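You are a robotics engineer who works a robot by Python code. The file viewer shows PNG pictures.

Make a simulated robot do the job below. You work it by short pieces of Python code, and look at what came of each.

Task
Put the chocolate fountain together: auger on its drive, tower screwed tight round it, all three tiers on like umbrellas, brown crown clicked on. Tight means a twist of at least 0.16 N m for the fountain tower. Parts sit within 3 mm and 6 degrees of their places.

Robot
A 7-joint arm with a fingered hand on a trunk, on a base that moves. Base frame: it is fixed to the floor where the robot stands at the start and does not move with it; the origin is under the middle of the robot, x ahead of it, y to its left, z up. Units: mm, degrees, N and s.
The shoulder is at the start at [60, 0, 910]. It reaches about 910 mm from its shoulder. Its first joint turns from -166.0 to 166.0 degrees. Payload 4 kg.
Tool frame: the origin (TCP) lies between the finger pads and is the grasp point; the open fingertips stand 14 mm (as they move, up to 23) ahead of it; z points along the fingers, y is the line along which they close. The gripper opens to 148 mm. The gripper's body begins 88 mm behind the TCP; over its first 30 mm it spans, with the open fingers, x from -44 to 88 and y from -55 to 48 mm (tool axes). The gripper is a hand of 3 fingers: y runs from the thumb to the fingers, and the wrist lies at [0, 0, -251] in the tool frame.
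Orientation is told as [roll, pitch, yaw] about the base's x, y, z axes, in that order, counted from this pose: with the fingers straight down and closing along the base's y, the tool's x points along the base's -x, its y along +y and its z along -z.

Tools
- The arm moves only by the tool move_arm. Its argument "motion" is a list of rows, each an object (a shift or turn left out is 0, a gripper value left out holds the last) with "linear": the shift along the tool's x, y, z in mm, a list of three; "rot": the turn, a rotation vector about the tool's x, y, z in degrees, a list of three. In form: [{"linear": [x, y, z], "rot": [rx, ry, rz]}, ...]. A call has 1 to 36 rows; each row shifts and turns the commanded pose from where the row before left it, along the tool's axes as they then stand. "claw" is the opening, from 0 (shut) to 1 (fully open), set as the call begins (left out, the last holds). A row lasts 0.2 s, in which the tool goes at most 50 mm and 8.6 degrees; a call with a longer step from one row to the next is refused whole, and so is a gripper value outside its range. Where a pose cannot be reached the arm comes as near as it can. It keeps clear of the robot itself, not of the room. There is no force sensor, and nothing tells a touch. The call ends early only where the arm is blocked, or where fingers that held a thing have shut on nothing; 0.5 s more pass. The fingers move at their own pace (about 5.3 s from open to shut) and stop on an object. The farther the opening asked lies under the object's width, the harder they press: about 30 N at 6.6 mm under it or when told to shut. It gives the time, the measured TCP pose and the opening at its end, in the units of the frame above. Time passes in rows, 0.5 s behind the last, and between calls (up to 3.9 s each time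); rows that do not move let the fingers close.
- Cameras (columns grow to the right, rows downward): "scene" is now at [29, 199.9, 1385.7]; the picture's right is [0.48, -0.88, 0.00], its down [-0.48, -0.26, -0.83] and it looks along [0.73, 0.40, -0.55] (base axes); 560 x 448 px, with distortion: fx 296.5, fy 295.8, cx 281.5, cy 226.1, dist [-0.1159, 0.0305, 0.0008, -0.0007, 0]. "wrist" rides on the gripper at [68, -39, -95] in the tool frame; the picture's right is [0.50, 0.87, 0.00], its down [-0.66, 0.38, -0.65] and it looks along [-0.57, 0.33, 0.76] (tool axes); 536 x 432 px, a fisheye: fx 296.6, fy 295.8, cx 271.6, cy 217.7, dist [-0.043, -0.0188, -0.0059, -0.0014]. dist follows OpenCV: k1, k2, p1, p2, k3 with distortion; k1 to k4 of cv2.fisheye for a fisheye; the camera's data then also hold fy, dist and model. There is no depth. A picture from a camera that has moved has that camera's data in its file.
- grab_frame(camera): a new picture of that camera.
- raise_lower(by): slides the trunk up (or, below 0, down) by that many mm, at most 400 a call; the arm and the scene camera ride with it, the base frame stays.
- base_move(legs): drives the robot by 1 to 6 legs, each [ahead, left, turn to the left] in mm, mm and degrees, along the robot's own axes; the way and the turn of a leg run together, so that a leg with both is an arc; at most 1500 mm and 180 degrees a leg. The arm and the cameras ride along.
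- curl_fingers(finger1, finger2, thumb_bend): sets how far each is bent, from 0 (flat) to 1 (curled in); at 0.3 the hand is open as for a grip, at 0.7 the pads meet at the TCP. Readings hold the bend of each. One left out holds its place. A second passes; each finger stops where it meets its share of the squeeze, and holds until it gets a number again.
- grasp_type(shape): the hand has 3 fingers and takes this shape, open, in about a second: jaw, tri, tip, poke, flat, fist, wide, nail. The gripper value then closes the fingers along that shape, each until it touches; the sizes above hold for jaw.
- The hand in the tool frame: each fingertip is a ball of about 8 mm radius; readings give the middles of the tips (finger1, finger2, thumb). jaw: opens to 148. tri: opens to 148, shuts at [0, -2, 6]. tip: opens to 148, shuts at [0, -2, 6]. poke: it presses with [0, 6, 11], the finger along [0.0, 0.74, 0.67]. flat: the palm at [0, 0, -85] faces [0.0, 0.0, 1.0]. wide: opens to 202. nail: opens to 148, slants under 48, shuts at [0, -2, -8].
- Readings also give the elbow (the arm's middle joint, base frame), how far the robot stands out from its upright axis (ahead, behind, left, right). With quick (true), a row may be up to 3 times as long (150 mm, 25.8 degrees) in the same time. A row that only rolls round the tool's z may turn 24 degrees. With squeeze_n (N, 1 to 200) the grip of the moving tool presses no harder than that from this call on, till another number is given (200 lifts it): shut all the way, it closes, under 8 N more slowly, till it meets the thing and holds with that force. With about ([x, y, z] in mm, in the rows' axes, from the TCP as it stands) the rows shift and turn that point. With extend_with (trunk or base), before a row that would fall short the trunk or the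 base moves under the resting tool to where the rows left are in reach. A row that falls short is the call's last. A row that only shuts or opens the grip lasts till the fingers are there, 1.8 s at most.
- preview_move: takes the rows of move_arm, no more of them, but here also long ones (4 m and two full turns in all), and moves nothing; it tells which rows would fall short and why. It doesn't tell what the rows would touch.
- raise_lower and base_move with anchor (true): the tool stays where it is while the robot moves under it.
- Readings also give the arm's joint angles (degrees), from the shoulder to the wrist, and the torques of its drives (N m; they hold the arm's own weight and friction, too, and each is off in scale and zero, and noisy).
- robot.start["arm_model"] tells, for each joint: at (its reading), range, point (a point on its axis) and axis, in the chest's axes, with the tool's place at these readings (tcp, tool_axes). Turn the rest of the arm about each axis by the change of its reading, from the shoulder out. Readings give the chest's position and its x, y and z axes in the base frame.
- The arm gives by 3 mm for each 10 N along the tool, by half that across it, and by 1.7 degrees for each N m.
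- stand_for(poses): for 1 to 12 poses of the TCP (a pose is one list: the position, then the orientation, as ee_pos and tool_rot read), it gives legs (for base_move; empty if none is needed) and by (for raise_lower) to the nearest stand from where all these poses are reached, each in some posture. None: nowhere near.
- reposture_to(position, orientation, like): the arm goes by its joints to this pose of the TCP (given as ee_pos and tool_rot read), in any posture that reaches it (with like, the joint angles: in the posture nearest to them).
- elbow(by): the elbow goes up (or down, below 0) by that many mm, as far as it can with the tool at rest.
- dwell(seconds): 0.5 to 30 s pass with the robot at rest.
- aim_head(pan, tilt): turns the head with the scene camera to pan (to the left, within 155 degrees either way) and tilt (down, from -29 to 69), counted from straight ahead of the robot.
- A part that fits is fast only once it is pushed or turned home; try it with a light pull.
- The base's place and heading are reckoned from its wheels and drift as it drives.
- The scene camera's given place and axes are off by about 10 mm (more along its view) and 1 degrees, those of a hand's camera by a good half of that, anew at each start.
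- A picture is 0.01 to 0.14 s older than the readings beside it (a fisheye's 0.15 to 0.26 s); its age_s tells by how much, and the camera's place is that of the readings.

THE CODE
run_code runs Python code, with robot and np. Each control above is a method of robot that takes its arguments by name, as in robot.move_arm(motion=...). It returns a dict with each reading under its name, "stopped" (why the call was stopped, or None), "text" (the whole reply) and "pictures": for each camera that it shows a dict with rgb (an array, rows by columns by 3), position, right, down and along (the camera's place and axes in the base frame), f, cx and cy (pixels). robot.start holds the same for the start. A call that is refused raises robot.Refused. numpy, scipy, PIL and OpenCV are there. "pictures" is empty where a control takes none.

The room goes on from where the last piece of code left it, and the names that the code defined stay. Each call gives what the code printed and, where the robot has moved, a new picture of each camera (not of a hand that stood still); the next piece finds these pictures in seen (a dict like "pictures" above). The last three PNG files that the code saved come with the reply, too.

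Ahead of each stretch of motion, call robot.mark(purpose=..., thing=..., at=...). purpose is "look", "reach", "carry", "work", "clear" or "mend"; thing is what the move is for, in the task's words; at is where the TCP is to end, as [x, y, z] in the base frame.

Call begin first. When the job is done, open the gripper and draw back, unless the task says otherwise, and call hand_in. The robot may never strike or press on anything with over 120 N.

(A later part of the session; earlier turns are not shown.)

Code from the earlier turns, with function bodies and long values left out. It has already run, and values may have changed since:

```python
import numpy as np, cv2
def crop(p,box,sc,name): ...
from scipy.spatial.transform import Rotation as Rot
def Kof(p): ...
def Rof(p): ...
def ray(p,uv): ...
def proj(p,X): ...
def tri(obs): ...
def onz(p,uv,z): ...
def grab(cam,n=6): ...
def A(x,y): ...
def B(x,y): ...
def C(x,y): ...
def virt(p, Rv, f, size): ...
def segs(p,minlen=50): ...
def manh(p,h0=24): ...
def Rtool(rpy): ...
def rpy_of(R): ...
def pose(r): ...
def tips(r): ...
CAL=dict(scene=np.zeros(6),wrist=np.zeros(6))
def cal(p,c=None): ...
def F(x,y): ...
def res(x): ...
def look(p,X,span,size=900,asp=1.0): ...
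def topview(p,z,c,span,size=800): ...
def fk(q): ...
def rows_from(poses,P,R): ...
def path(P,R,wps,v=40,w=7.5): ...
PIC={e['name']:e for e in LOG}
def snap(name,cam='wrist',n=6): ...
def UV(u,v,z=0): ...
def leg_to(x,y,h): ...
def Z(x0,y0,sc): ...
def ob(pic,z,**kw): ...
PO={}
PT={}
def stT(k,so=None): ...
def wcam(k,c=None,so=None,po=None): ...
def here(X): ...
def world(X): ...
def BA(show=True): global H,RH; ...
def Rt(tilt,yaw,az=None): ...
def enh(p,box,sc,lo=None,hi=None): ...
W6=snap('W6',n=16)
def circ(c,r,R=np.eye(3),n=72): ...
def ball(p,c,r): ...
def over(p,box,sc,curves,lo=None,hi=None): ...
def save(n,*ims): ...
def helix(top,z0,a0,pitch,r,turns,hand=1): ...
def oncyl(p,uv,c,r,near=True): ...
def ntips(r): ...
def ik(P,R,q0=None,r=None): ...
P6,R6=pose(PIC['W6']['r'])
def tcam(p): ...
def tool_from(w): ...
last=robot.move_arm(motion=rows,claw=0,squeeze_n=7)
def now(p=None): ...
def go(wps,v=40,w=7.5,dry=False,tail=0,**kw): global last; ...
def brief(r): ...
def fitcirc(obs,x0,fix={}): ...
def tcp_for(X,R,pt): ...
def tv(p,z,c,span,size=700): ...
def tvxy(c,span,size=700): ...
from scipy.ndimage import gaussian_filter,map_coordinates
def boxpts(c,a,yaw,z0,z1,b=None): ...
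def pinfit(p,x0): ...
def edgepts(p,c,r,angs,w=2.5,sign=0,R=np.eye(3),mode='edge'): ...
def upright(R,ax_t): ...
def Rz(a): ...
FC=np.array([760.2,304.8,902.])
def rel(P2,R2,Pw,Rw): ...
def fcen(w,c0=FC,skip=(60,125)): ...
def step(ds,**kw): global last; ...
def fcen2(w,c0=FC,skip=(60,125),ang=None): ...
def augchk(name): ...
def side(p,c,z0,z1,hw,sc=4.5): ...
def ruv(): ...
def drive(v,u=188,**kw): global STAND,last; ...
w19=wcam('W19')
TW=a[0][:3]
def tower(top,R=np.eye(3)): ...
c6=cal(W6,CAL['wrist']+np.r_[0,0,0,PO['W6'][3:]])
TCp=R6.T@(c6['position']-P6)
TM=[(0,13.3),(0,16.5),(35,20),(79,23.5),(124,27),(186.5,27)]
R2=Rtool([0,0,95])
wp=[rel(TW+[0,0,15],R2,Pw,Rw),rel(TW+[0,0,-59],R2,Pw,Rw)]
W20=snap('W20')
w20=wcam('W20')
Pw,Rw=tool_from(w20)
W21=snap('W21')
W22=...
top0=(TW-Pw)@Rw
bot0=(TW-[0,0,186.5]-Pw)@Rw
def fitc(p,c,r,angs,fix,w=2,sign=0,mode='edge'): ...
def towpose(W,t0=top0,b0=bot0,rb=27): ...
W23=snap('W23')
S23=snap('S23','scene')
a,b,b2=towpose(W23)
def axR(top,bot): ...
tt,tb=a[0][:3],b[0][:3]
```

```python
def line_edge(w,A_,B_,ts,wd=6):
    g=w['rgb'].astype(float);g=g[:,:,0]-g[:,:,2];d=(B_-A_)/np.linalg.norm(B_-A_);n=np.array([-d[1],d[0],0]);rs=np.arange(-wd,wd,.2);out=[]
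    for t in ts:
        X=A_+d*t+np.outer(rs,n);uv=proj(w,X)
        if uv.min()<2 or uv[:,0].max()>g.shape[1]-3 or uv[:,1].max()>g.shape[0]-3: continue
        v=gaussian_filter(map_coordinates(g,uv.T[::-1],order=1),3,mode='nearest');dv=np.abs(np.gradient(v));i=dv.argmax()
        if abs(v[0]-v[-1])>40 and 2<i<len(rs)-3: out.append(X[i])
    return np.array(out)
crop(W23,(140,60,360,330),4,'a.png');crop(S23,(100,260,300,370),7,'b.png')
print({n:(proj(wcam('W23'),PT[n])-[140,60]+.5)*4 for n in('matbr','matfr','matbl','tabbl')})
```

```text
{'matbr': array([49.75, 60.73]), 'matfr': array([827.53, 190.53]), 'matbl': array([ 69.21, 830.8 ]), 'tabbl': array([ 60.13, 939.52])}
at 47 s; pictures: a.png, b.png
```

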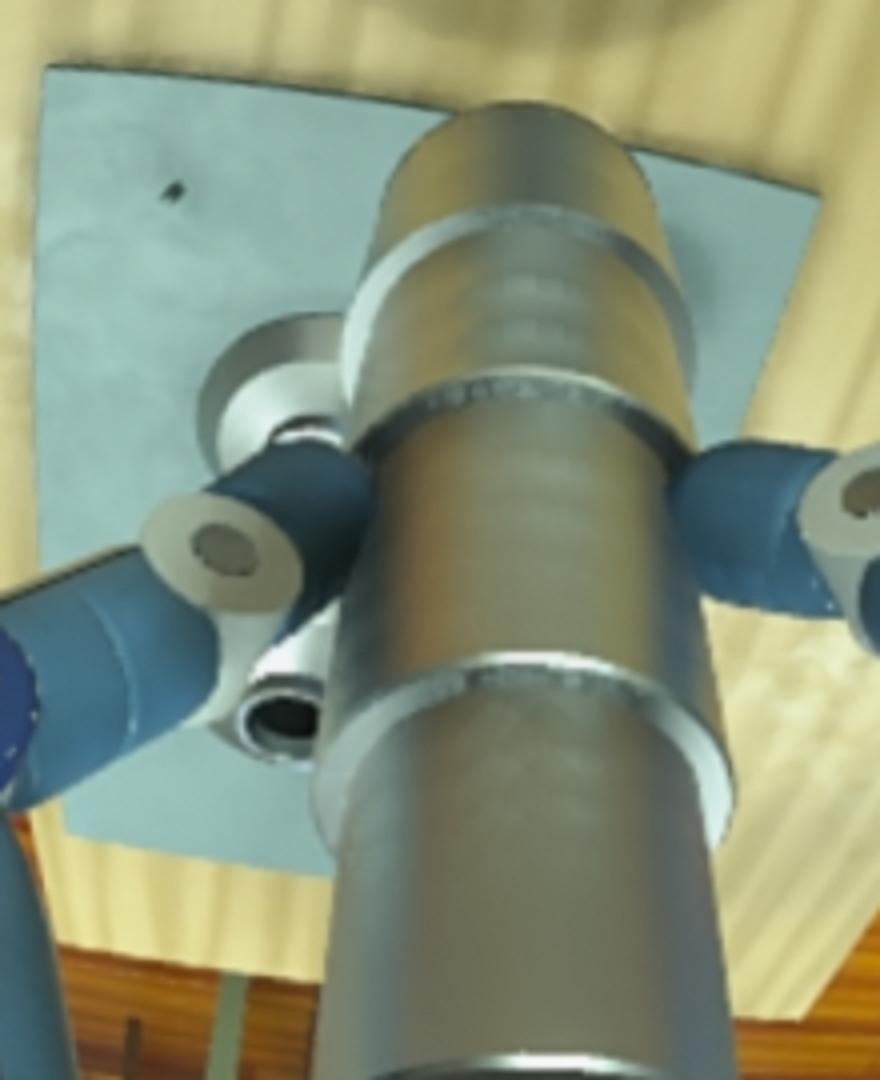

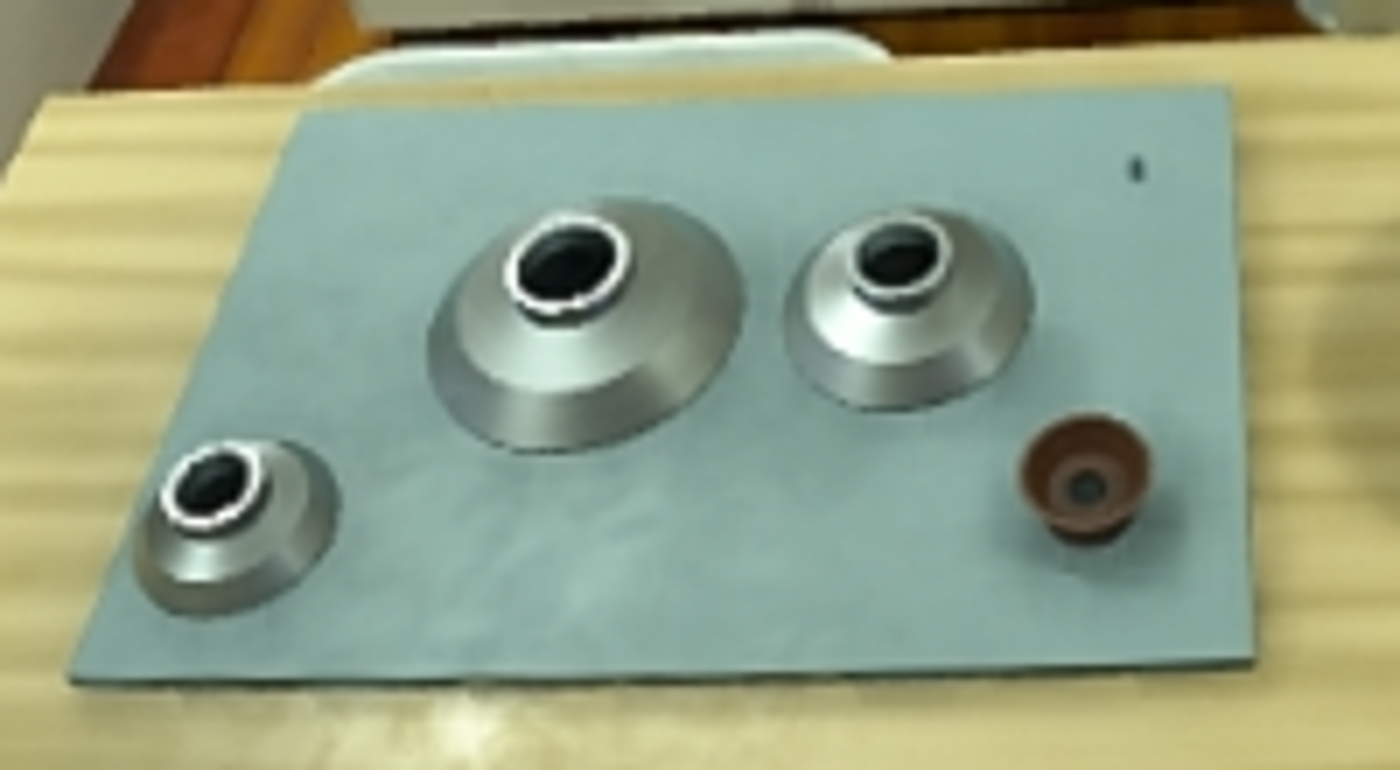

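```python
ob('W23',Z(140,60,4),matbr=(45,69),matfr=(822,197),matbl=(66,835))
ob('S23',Z(100,260,7),matbr=(1228,87),matfr=(1256,658),matfl=(68,679),matbl=(304,113),tabbl=(46,100),crown=(1087,487),mid=(901,255),large=(568,264),small=(212,486))
BA(['pin','large','mid','small','crown']);print(ruv())
FC=np.r_[PT['pin'][:2],901.];tb=b2[0][:3].copy();tb[:2]=[-.7,-.6]
TM[-1]=(186.5,27.6);TM[-2]=(124,27.4)
w23=wcam('W23');Pw,Rw=tool_from(w23);R2=upright(Rw,tt-tb)
P2=tcp_for(FC+[0,0,189],R2,tb);print(P2,rpy_of(R2),ik(here(P2),R2))
wp=[rel(P2+UV(0,75,0),R2,Pw,Rw),rel(P2,R2,Pw,Rw)]
robot.mark(purpose='carry',thing='tower',at=list(wp[-1][0]))
go(wp,v=20)
W24=snap('W24',n=10);S24=snap('S24','scene');w24=wcam('W24')
cur=[circ(FC,61),circ(FC+[0,0,35],106),(circ(FC+[0,0,14],31),1)]
save('a.png',over(w24,(160,0,380,170),5,cur),enh(S24,(280,170,400,330),6))
```

```text
scene [-1.14 -0.93 -0.36 -8.62  0.68 -6.04] [0.06 0.08 0.07 0.92 0.74 0.89]
wrist [ -0.25   0.55   0.16  -2.29  -3.67 -10.08] [0.03 0.06 0.07 0.38 0.36 0.77]
H 24.83 {0: array([0., 0., 0.]), 1: array([ 1.39, -0.74,  0.02]), 2: array([ 0.39,  0.71, -0.06]), 3: array([ 1.15,  2.57, -0.16]), 4: array([ 0.74, -0.89, -0.08])}
pin [759.01 305.48 918.42] [817.13 -41.44 918.42] [1.1  1.06 1.04] S0:0.4 W0:0.4 S1:0.4 W1:0.8 S5:0.1 W10:0.2
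crown [585.13 522.78 842.94] [750.56 228.79 842.94] [0.98 1.06 0.95] S0:0.1 W0:0.5 S1:0.4 W3:0.2 S3:0.2 W5:0.0 S5:0.1 W6:0.3 W10:0.7 W18:0.4 S23:0.2
small [431.71 869.86 861.15] [757.05 608.2  861.15] [1.35 1.39 1.06] S0:0.2 W0:0.3 W1:0.4 W3:0.1 S3:0.2 S5:0.5 W19:0.0 S23:0.2
mid [652.41 648.43 867.38] [864.38 314.57 867.38] [1.13 1.28 1.06] W3:0.7 S3:0.2 S0:0.2 S5:0.3 W6:0.2 W18:0.0 S23:0.3
large [587.68 789.55 871.32] [864.88 469.83 871.32] [1.34 1.61 1.27] W3:0.3 S3:0.2 S0:0.5 W5:0.4 S5:0.1 W18:0.5 S23:0.2
[192.23  27.54   0.  ]
[ 757.17  306.85 1214.14] [-0.51  1.03 95.48] (array([  10.4,   42. ,   10.3,   39.7,   -8.1,   98.4, -164.4]), 0.0)
{'stopped': None, 'time': 49.7, 'ee_pos': [757.4, 308.1, 1211.4], 'tool_rot': [-0.3, 1.1, 95.5], 'gripper_width': 36.3, 'bend': [0.61, 0.64, 0.59], 'fingertips': [[22.6, 12.1, 5.3], [-16.4, 10.2, 5.2], [0.4, -26.4, 5.7]], 'joint angles': [10.1, 42.5, 9.5, 39.0, -7.6, 98.8, -164.8], 'joint torques': [-0.19, -19.75, -0.11, -6.48, -0.12, -0.06, 0.05], 'robot x, y, heading': [162.5, 106.3, 25.0]}
now [ 757.55  308.86 1213.95] [-0.4   1.1  95.43] err [ 0.91  0.82 -0.15]
at 50 s; pictures: scene, wrist, a.png
```

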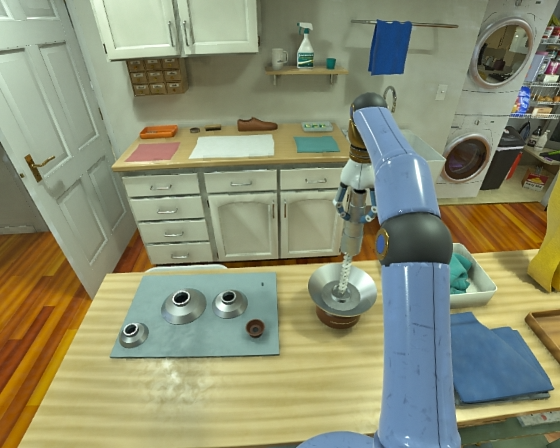

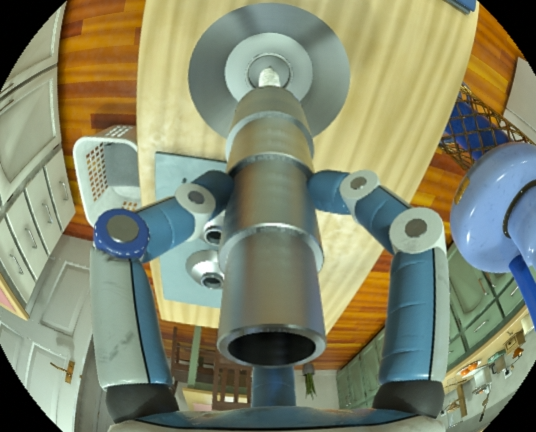

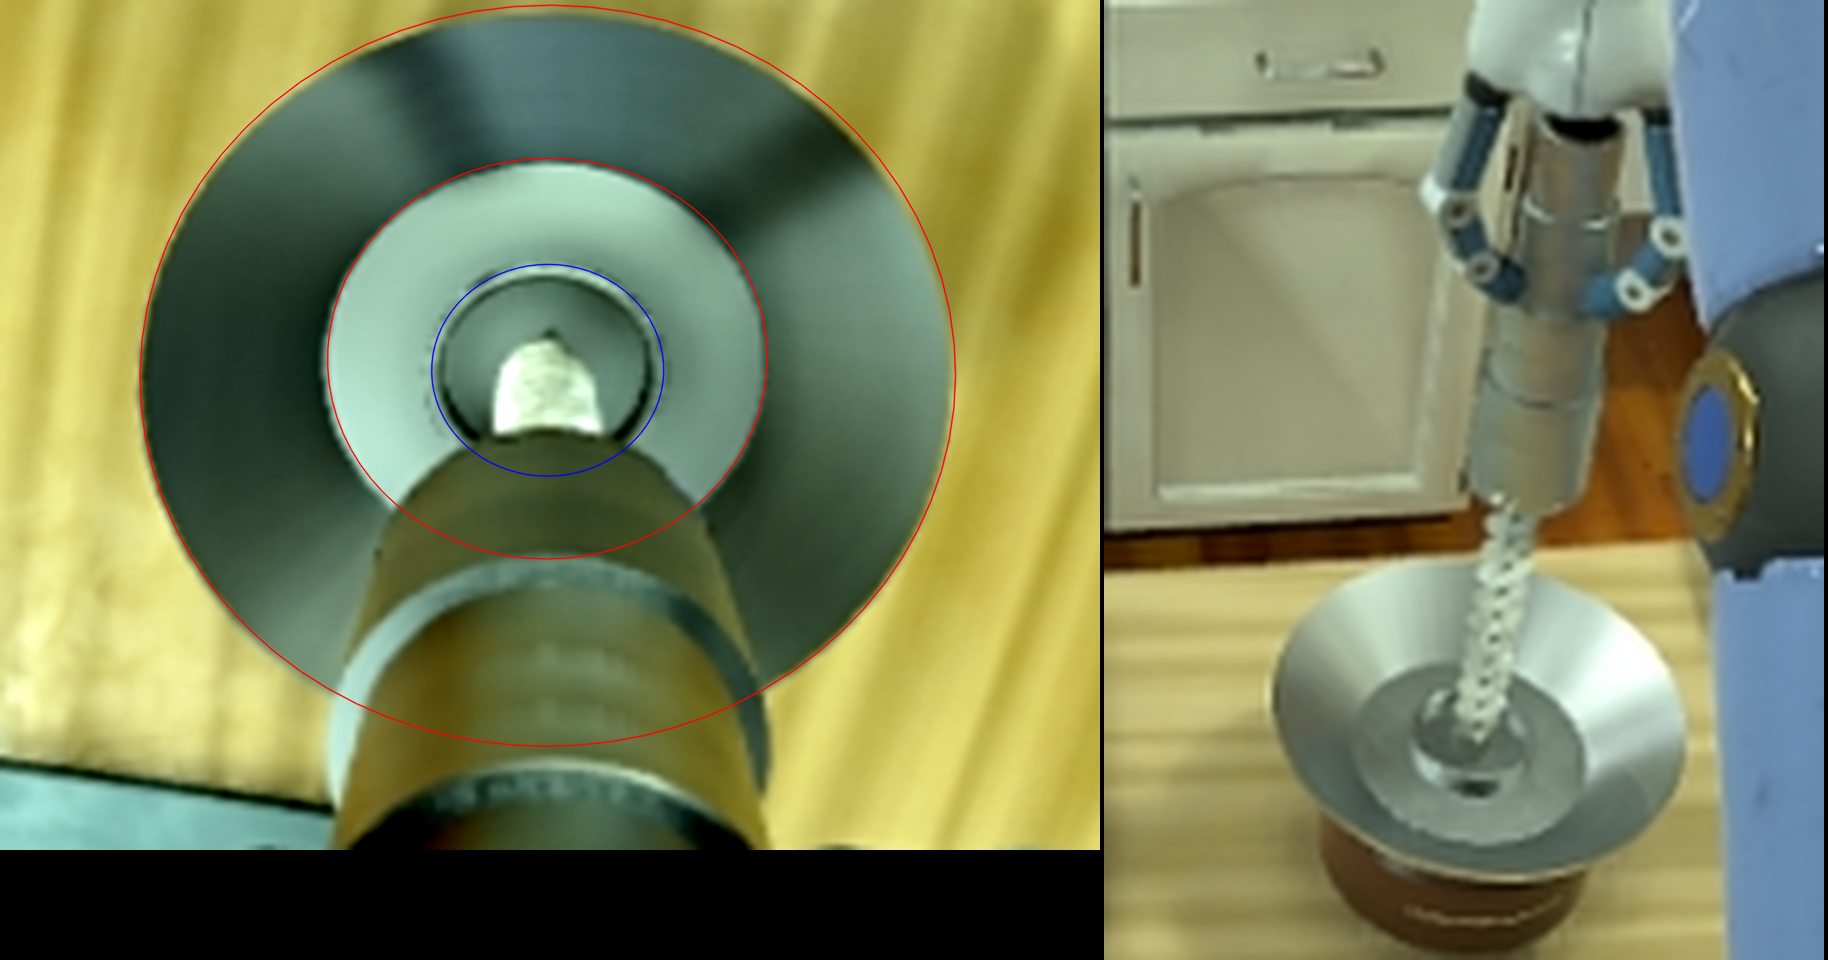

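```python
def camang(w,half,step=4):
    d=w['position']-FC;a=int(np.degrees(np.arctan2(d[1],d[0])));return list(range(a-half,a+half+1,step))
def towchk(name,half=100,img=True,zfix=901.3):
    global tt,tb,Pw,Rw,CC
    W=snap(name,n=8);S=snap('S'+name[1:],'scene',4);w=wcam(name);Pw,Rw=tool_from(w)
    a,b,b2=towpose(W,tt,tb,27.7);print('in hand',a,b)
    tt=a[0][:3]
    c=fitc(w,np.r_[FC[:2],zfix],61,camang(w,half),{2:zfix},3.5);r_=fitc(w,np.r_[FC[:2],zfix+34],106,camang(w,min(half+25,135)),{2:zfix+34},4);print('floor',c,'rim',r_)
    CC=c[0][:3];print('bot rel',Pw+Rw@tb-CC,'(new',Pw+Rw@b[0][:3]-CC,') top rel',Pw+Rw@tt-CC)
    if img: save('a.png',over(tcam(W),(160,0,380,380),3,tower(tt,axR(tt,tb))+[((circ(CC,c[0][3])-Pw)@Rw,1)]),enh(S,(280,170,400,330),6))
    return b[0][:3]
towchk('W24',125,False)
R2=upright(Rw,tt-tb)
wp=[rel(tcp_for(CC+[0,0,z],R2,tb),R2,Pw,Rw) for z in(180,143)]
robot.mark(purpose='carry',thing='tower',at=list(here(CC)+[0,0,140]))
go(wp,v=7)
towchk('W25',120)
```

```text
in hand (array([  2.78,  -2.26, -62.39,  13.3 ]), 0.32) (array([ -0.94,  -0.48, 124.11,  27.7 ]), 0.38)
floor (array([758.65, 307.4 , 901.3 ,  61.03]), 0.21) rim (array([758.36, 307.41, 935.3 , 105.65]), 0.2)
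bot rel [  1.01  -1.18 188.5 ] (new [  0.87  -0.95 188.54] ) top rel [  1.34  -1.04 375.09]
{'stopped': None, 'time': 51.7, 'ee_pos': [755.0, 310.0, 1165.7], 'tool_rot': [-0.7, 1.0, 95.5], 'gripper_width': 36.1, 'bend': [0.61, 0.64, 0.59], 'fingertips': [[22.5, 12.9, 5.1], [-18.9, 10.4, 6.3], [0.4, -26.4, 5.7]], 'joint angles': [11.1, 39.3, 9.9, 53.1, -7.3, 87.6, -163.7], 'joint torques': [0.0, -19.69, 0.25, -6.84, -0.09, -0.02, 0.03], 'robot x, y, heading': [162.5, 106.3, 25.0]}
now [ 756.13  308.86 1168.35] [-0.81  1.04 95.5 ] err [-0.19 -1.09 -0.09]
in hand (array([  1.5 ,  -1.42, -62.06,  13.3 ]), 0.26) (array([ -0.86,  -1.2 , 124.44,  27.7 ]), 0.31)
floor (array([758.71, 306.55, 901.3 ,  61.15]), 0.2) rim (array([758.42, 306.6 , 935.3 , 105.98]), 0.2)
bot rel [  0.38  -0.13 142.92] (new [  0.97   0.08 142.64] ) top rel [ -1.54   0.89 329.14]
at 52 s; pictures: scene, wrist, a.png
```

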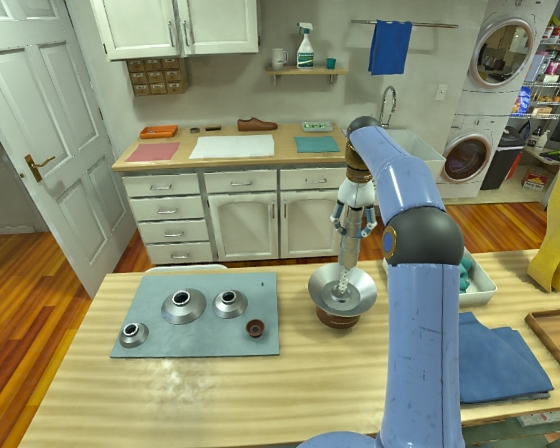

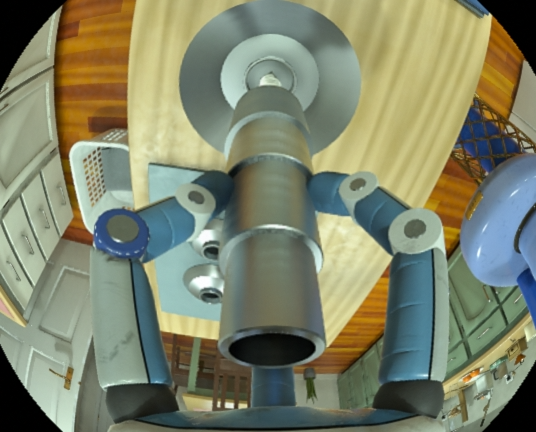

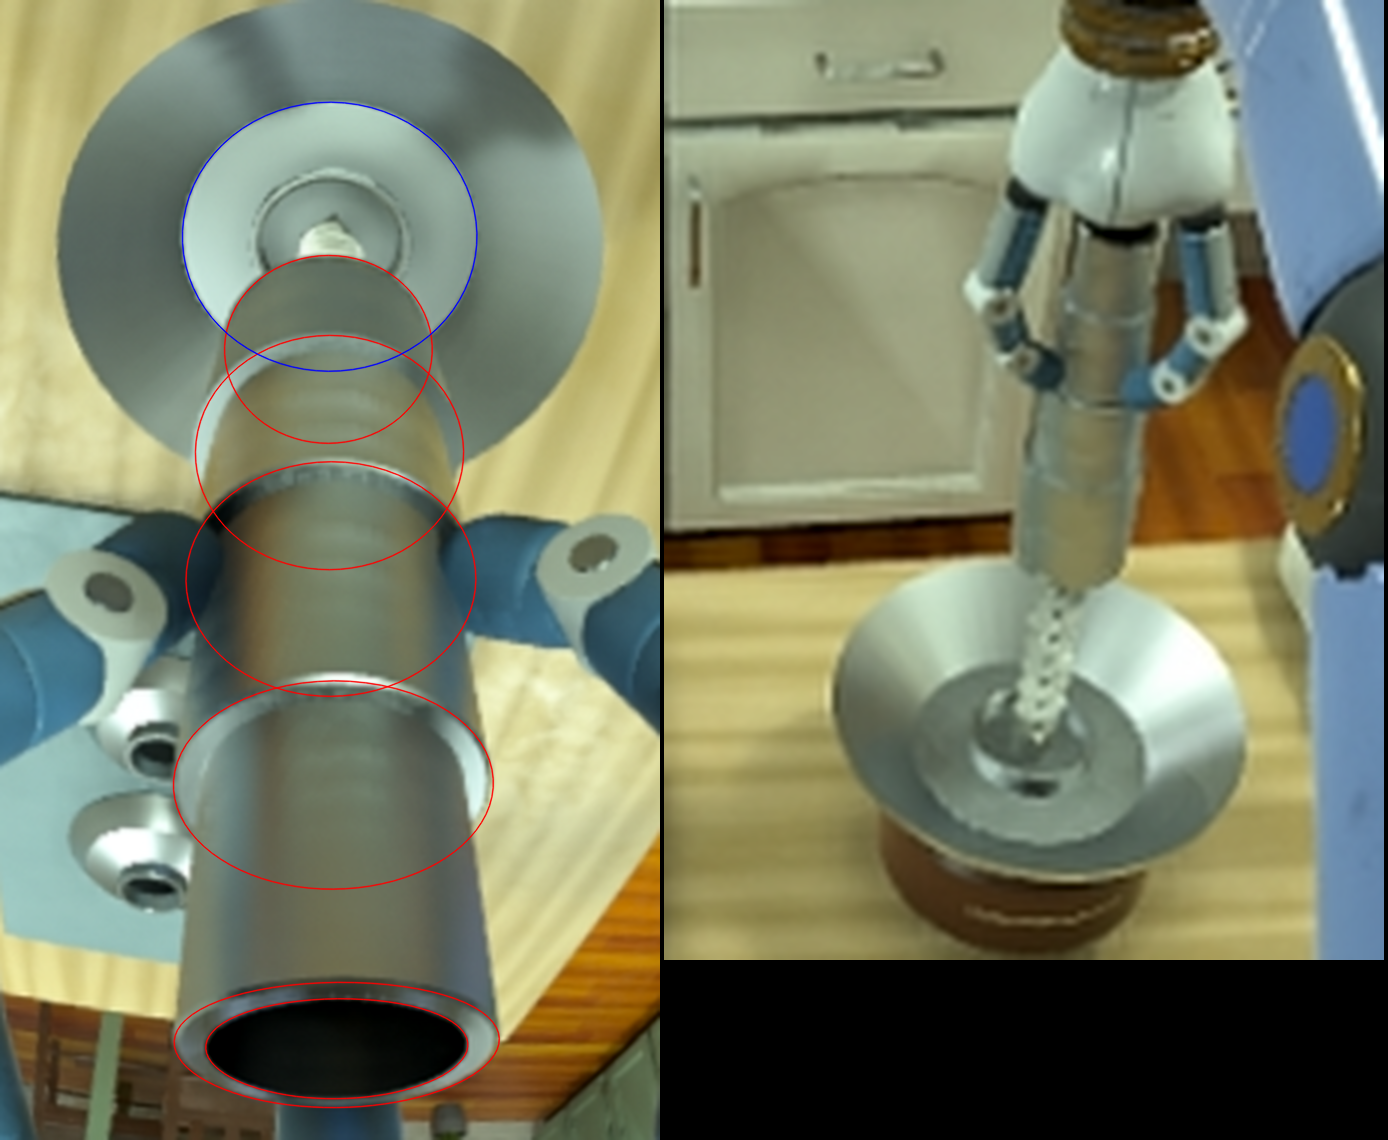

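```python
tb=np.array([-.86,-1.0,124.44])
R2=upright(Rw,tt-tb)
wp=[rel(tcp_for(CC+[0,0,z],R2,tb),R2,Pw,Rw) for z in(120,80)]
go(wp,v=10)
nb=towchk('W26',110,False)
if abs(tt[2]+62.1)<1:
    tb=(tb+nb)/2;R2=upright(Rw,tt-tb)
    go([rel(tcp_for(CC+[0,0,z],R2,tb),R2,Pw,Rw) for z in(65,22)],v=9)
    nb=towchk('W27',100)
```

```text
{'stopped': None, 'time': 53.6, 'ee_pos': [756.5, 307.7, 1103.3], 'tool_rot': [0.1, 0.7, 95.5], 'gripper_width': 37.0, 'bend': [0.61, 0.64, 0.59], 'fingertips': [[22.5, 12.9, 5.1], [-17.1, 9.5, 4.8], [0.2, -26.9, 4.8]], 'joint angles': [12.2, 40.2, 10.2, 62.5, -7.3, 78.0, -163.3], 'joint torques': [0.08, -19.97, 0.67, -6.96, -0.08, -0.08, 0.05], 'robot x, y, heading': [162.5, 106.3, 25.0]}
now [ 756.16  308.29 1105.14] [-0.11  0.67 95.47] err [-0.73  0.04 -0.59]
in hand (array([  1.44,  -0.16, -62.19,  13.3 ]), 0.44) (array([ -0.92,  -2.54, 124.31,  27.7 ]), 0.64)
floor (array([758.64, 306.92, 901.3 ,  60.53]), 0.25) rim (array([758.26, 306.91, 935.3 , 105.01]), 0.16)
bot rel [-0.72 -0.2  79.4 ] (new [ 0.81  0.   79.54] ) top rel [ -1.89  -0.44 266.05]
{'stopped': None, 'time': 55.6, 'ee_pos': [756.9, 308.2, 1045.3], 'tool_rot': [0.6, 0.7, 95.5], 'gripper_width': 37.0, 'bend': [0.61, 0.64, 0.59], 'fingertips': [[22.5, 12.9, 5.1], [-17.1, 9.5, 4.8], [0.2, -26.9, 4.8]], 'joint angles': [12.5, 43.1, 10.2, 67.8, -7.9, 70.6, -162.8], 'joint torques': [-0.06, -20.31, 0.48, -6.41, -0.02, 0.0, 0.03], 'robot x, y, heading': [162.5, 106.3, 25.0]}
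now [ 757.37  308.43 1048.01] [ 0.62  0.69 95.5 ] err [-0.04 -0.19  0.32]
in hand (array([  1.91,  -0.5 , -62.31,  13.3 ]), 0.41) (array([ -1.2 ,  -3.74, 124.19,  27.7 ]), 0.58)
floor (array([757.91, 307.6 , 901.3 ,  60.87]), 0.28) rim (array([757.16, 307.97, 935.3 , 106.24]), 0.4)
bot rel [ 0.43 -0.83 22.32] (new [ 2.36 -0.33 22.48] ) top rel [  1.21  -1.32 209.03]
at 56 s; pictures: scene, wrist, a.png
```

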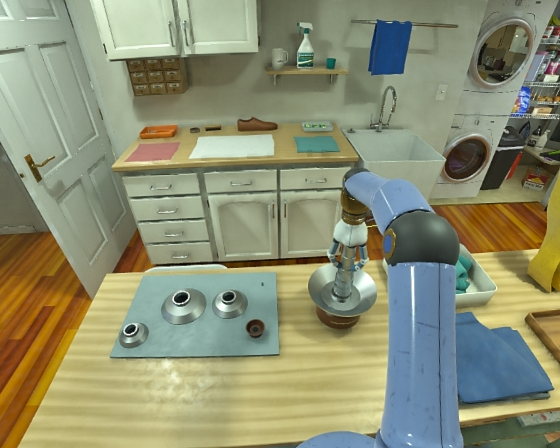

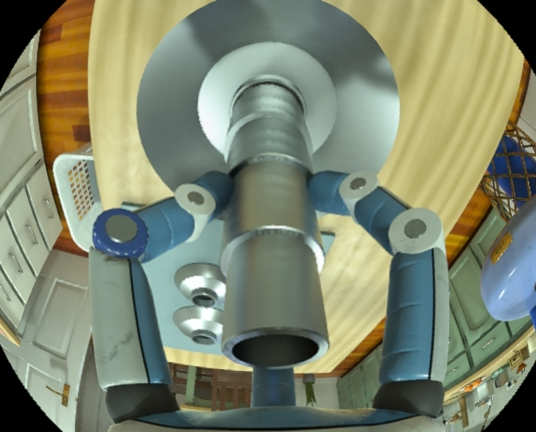

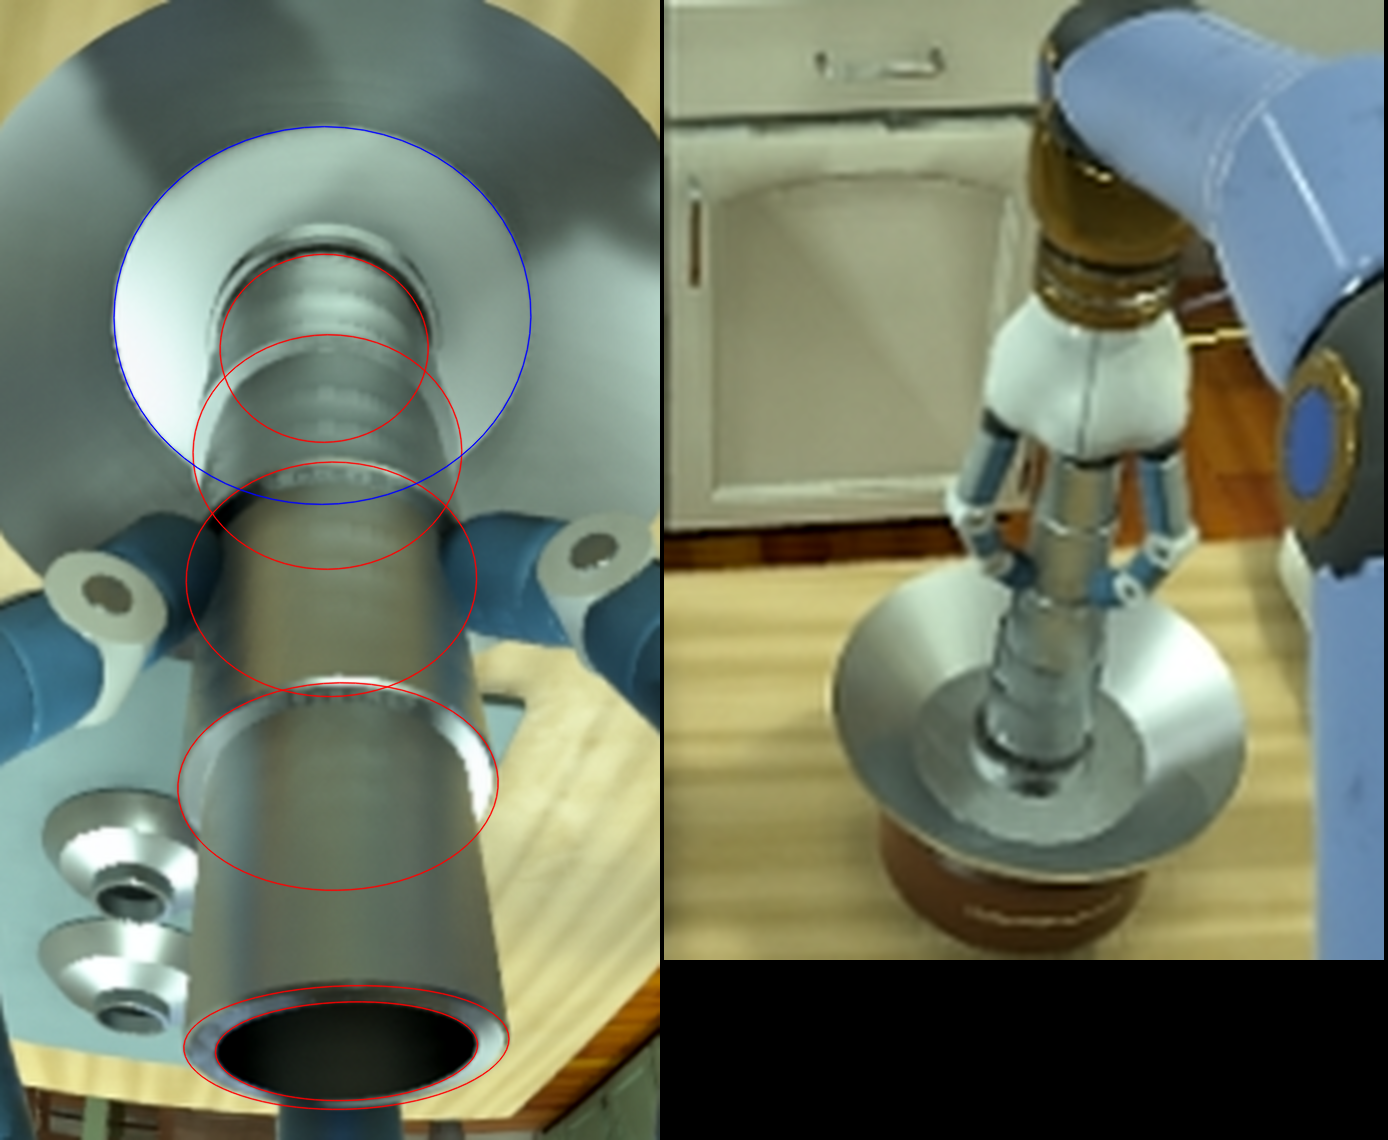

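```python
W27=PIC['W27']['p'];t=tcam(W27)
cur=[circ(nb,27.7),((circ(CC+[0,0,14],31)-Pw)@Rw,1)]
save('a.png',enh(W27,(220,65,320,165),9),over(t,(220,65,320,165),9,cur+tower(tt,axR(tt,nb))[3:5]))
save('b.png',enh(PIC['W25']['p'],(220,65,320,165),9),enh(PIC['W26']['p'],(220,65,320,165),9))
```

```text
at 56 s; pictures: a.png, b.png
```

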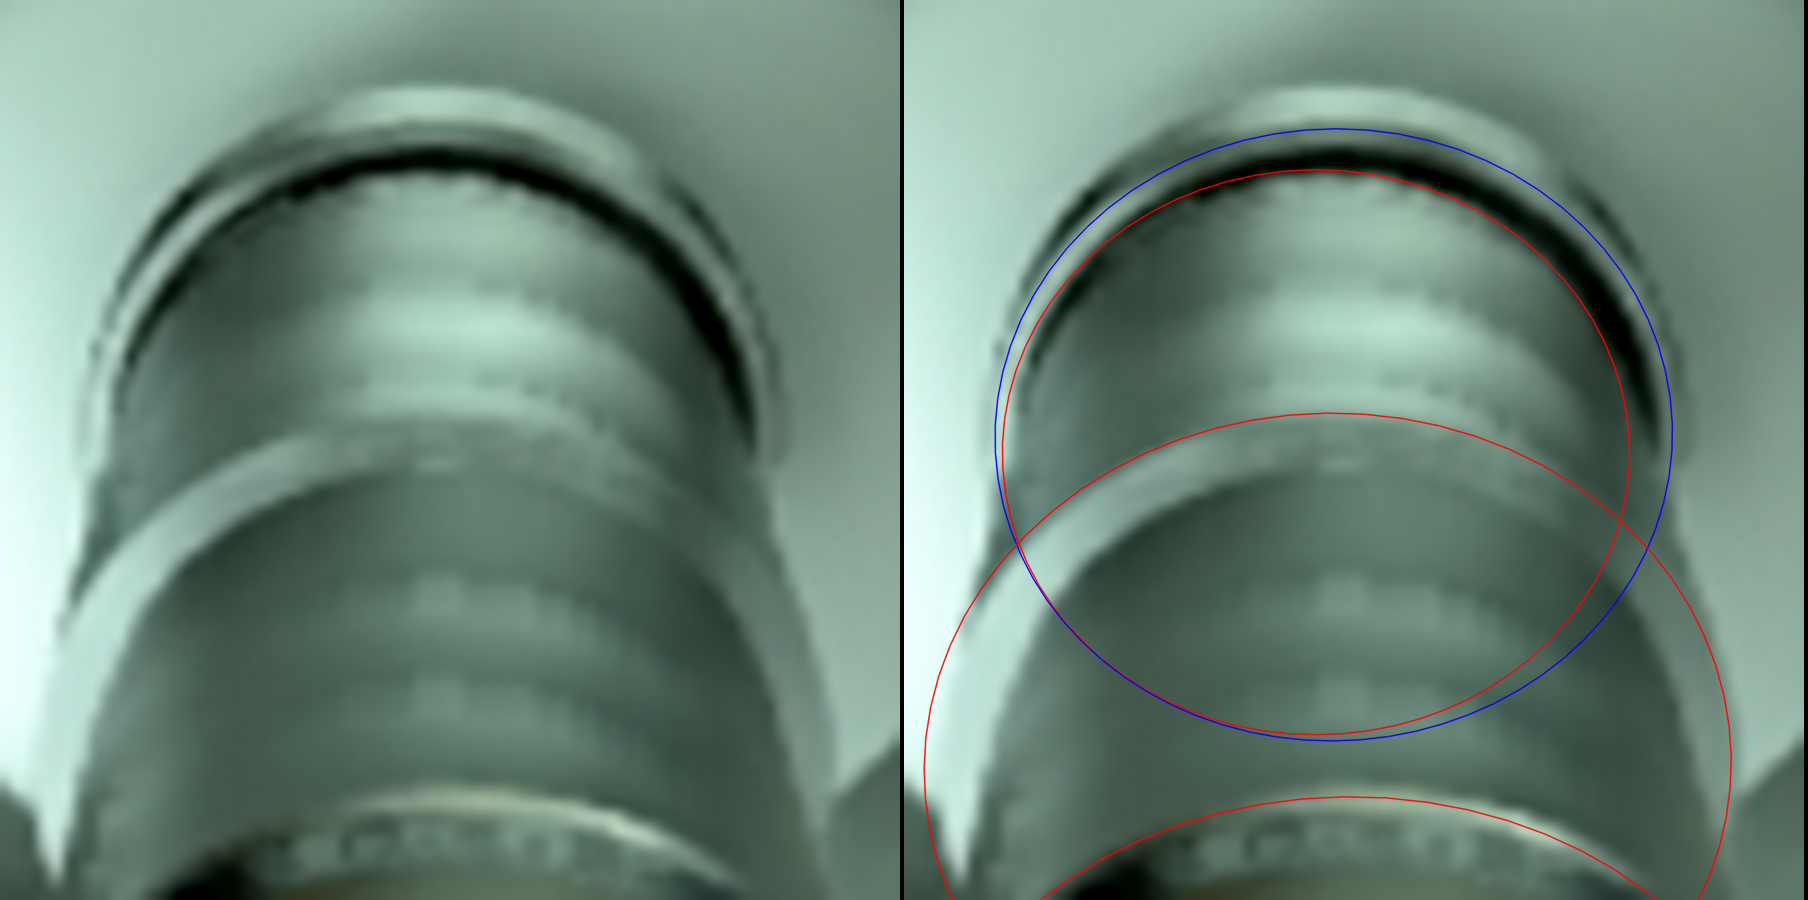

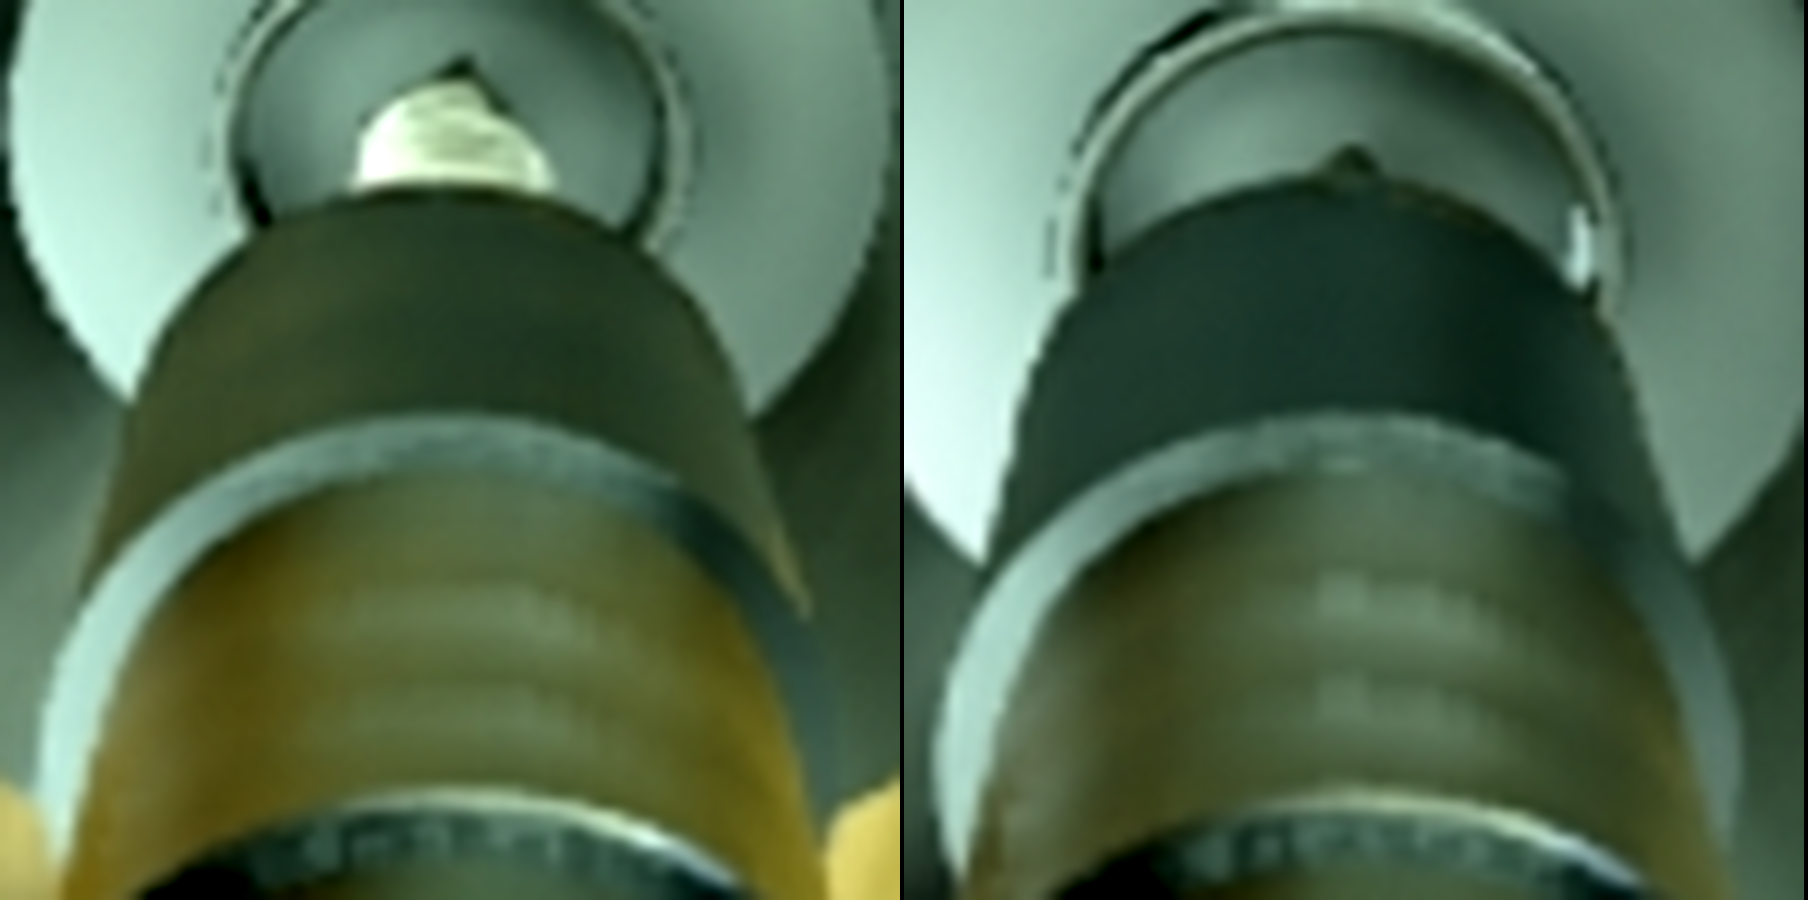

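```python
robot.mark(purpose='carry',thing='tower',at=list(now()[0]+[-1,.8,-13]))
step([[-1.1,.8,-2],[0,0,-3],[0,0,-2.5],[0,0,-2],[0,0,-2],[0,0,-1.5]])
nb=towchk('W28',100)
```

```text
{'stopped': None, 'time': 57.3, 'ee_pos': [755.5, 309.4, 1032.3], 'tool_rot': [0.5, 0.8, 95.5], 'gripper_width': 36.0, 'bend': [0.61, 0.64, 0.59], 'fingertips': [[22.5, 12.9, 5.1], [-17.1, 9.5, 4.8], [0.2, -26.8, 6.4]], 'joint angles': [12.3, 43.6, 10.2, 69.3, -8.2, 68.5, -162.3], 'joint torques': [-0.12, -20.31, 0.52, -6.43, 0.05, 0.07, 0.06], 'robot x, y, heading': [162.5, 106.3, 25.0]}
in hand (array([  1.22,  -0.9 , -62.04,  13.3 ]), 0.26) (array([  1.46,  -2.82, 124.46,  27.7 ]), 0.48)
floor (array([756.62, 307.3 , 901.3 ,  61.15]), 0.25) rim (array([756.2 , 307.44, 935.3 , 106.35]), 0.25)
bot rel [-1.1   1.3   8.43] (new [ 0.17 -0.93  8.36] ) top rel [ -0.27   1.91 194.85]
at 57 s; pictures: scene, wrist, a.png
```

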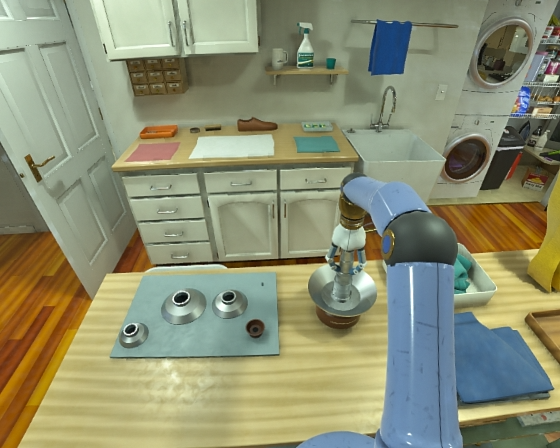

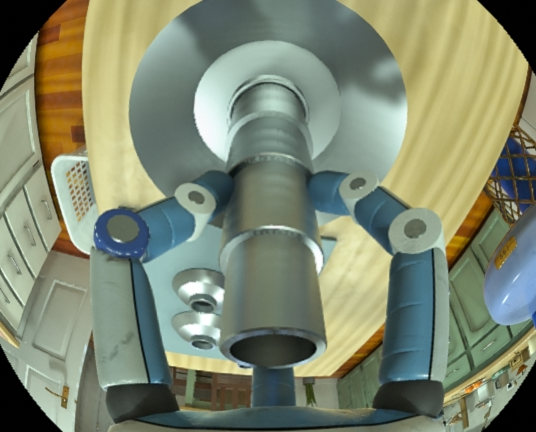

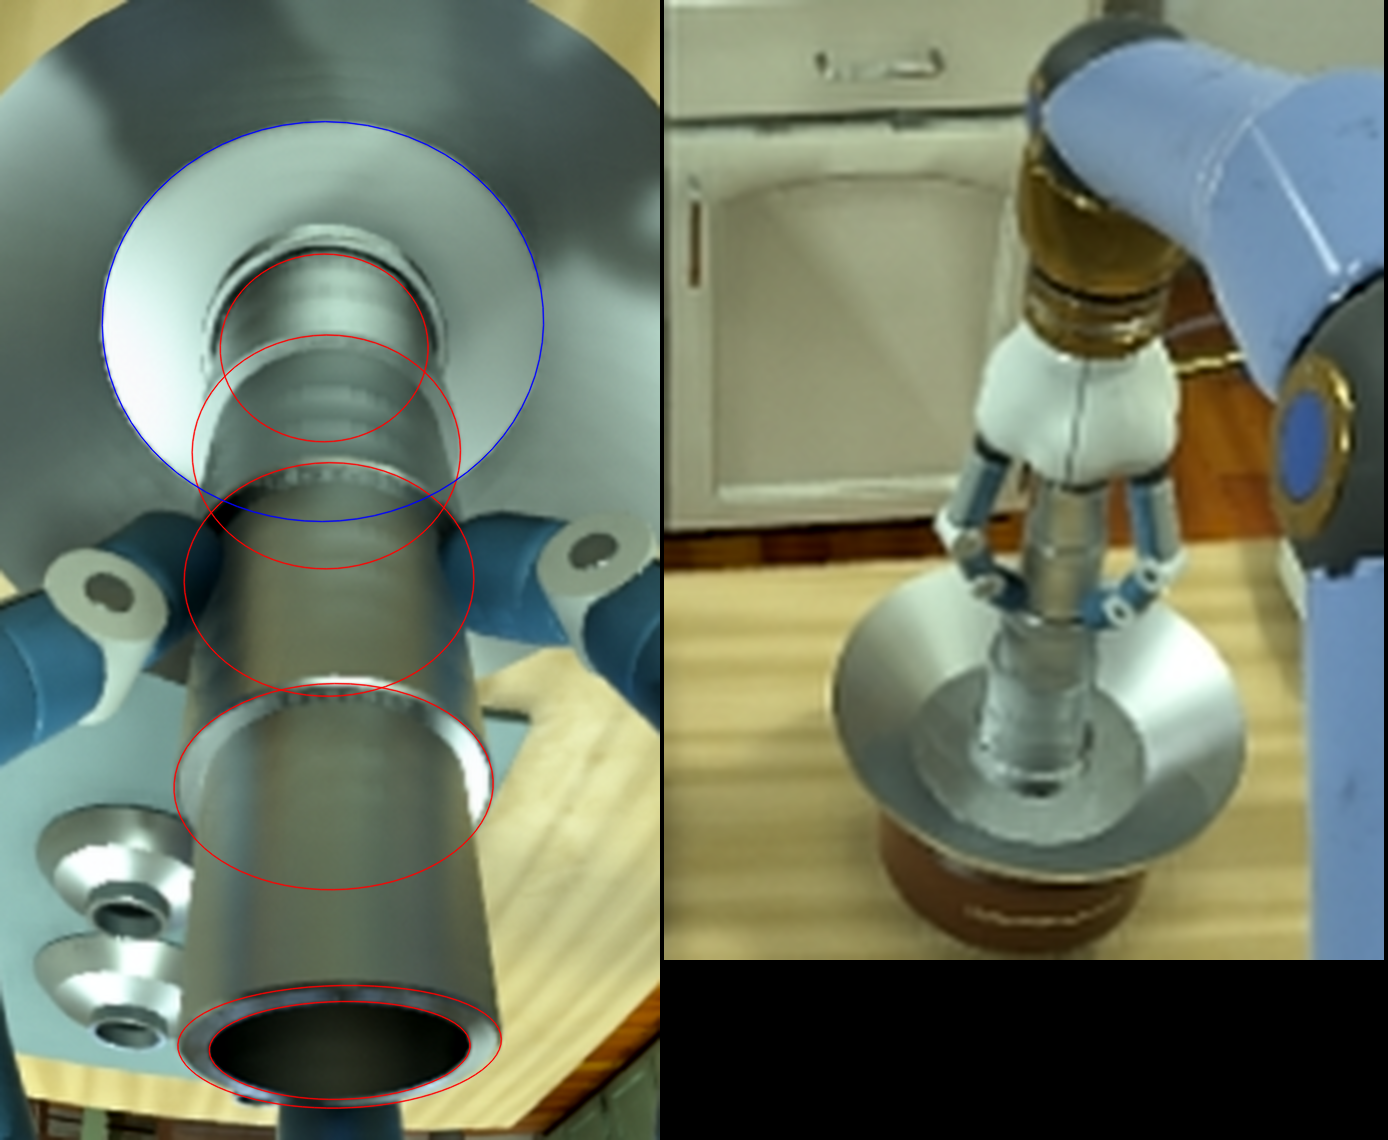

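```python
print(Pw-CC)
R2=Rtool([0,0,95.5]);g_t=np.array([.7,-1.1,6])
P2=np.r_[CC[:2]-(R2@g_t)[:2],Pw[2]-3.5];print(P2-Pw)
robot.mark(purpose='work',thing='tower',at=list(here(P2)))
go([rel(P2,R2,Pw,Rw)],v=2)
nb=towchk('W29',100)
```

```text
[ -1.78   2.11 132.81]
[ 0.62 -1.51 -3.5 ]
{'stopped': None, 'time': 57.9, 'ee_pos': [756.6, 308.6, 1031.7], 'tool_rot': [0.2, 0.0, 95.5], 'gripper_width': 36.1, 'bend': [0.61, 0.64, 0.59], 'fingertips': [[22.5, 12.9, 5.1], [-17.1, 9.5, 4.8], [0.2, -26.8, 6.4]], 'joint angles': [12.9, 43.5, 10.5, 70.0, -7.8, 67.5, -162.8], 'joint torques': [0.46, -17.77, 0.38, -6.43, -0.02, -0.31, 0.05], 'robot x, y, heading': [162.5, 106.3, 25.0]}
now [ 755.97  308.29 1031.56] [ 0.16  0.04 95.44] err [ 0.99 -0.7   0.95]
in hand (array([  1.55,  -0.79, -61.86,  13.3 ]), 0.34) (array([  0.8 ,  -2.29, 124.64,  27.7 ]), 0.55)
floor (array([759.15, 306.63, 901.3 ,  60.71]), 0.33) rim (array([758.45, 307.08, 935.3 , 105.85]), 0.45)
bot rel [-1.36  1.5   5.88] (new [-0.68 -0.14  5.62] ) top rel [ -1.61  -0.86 192.13]
at 58 s; pictures: scene, wrist, a.png
```

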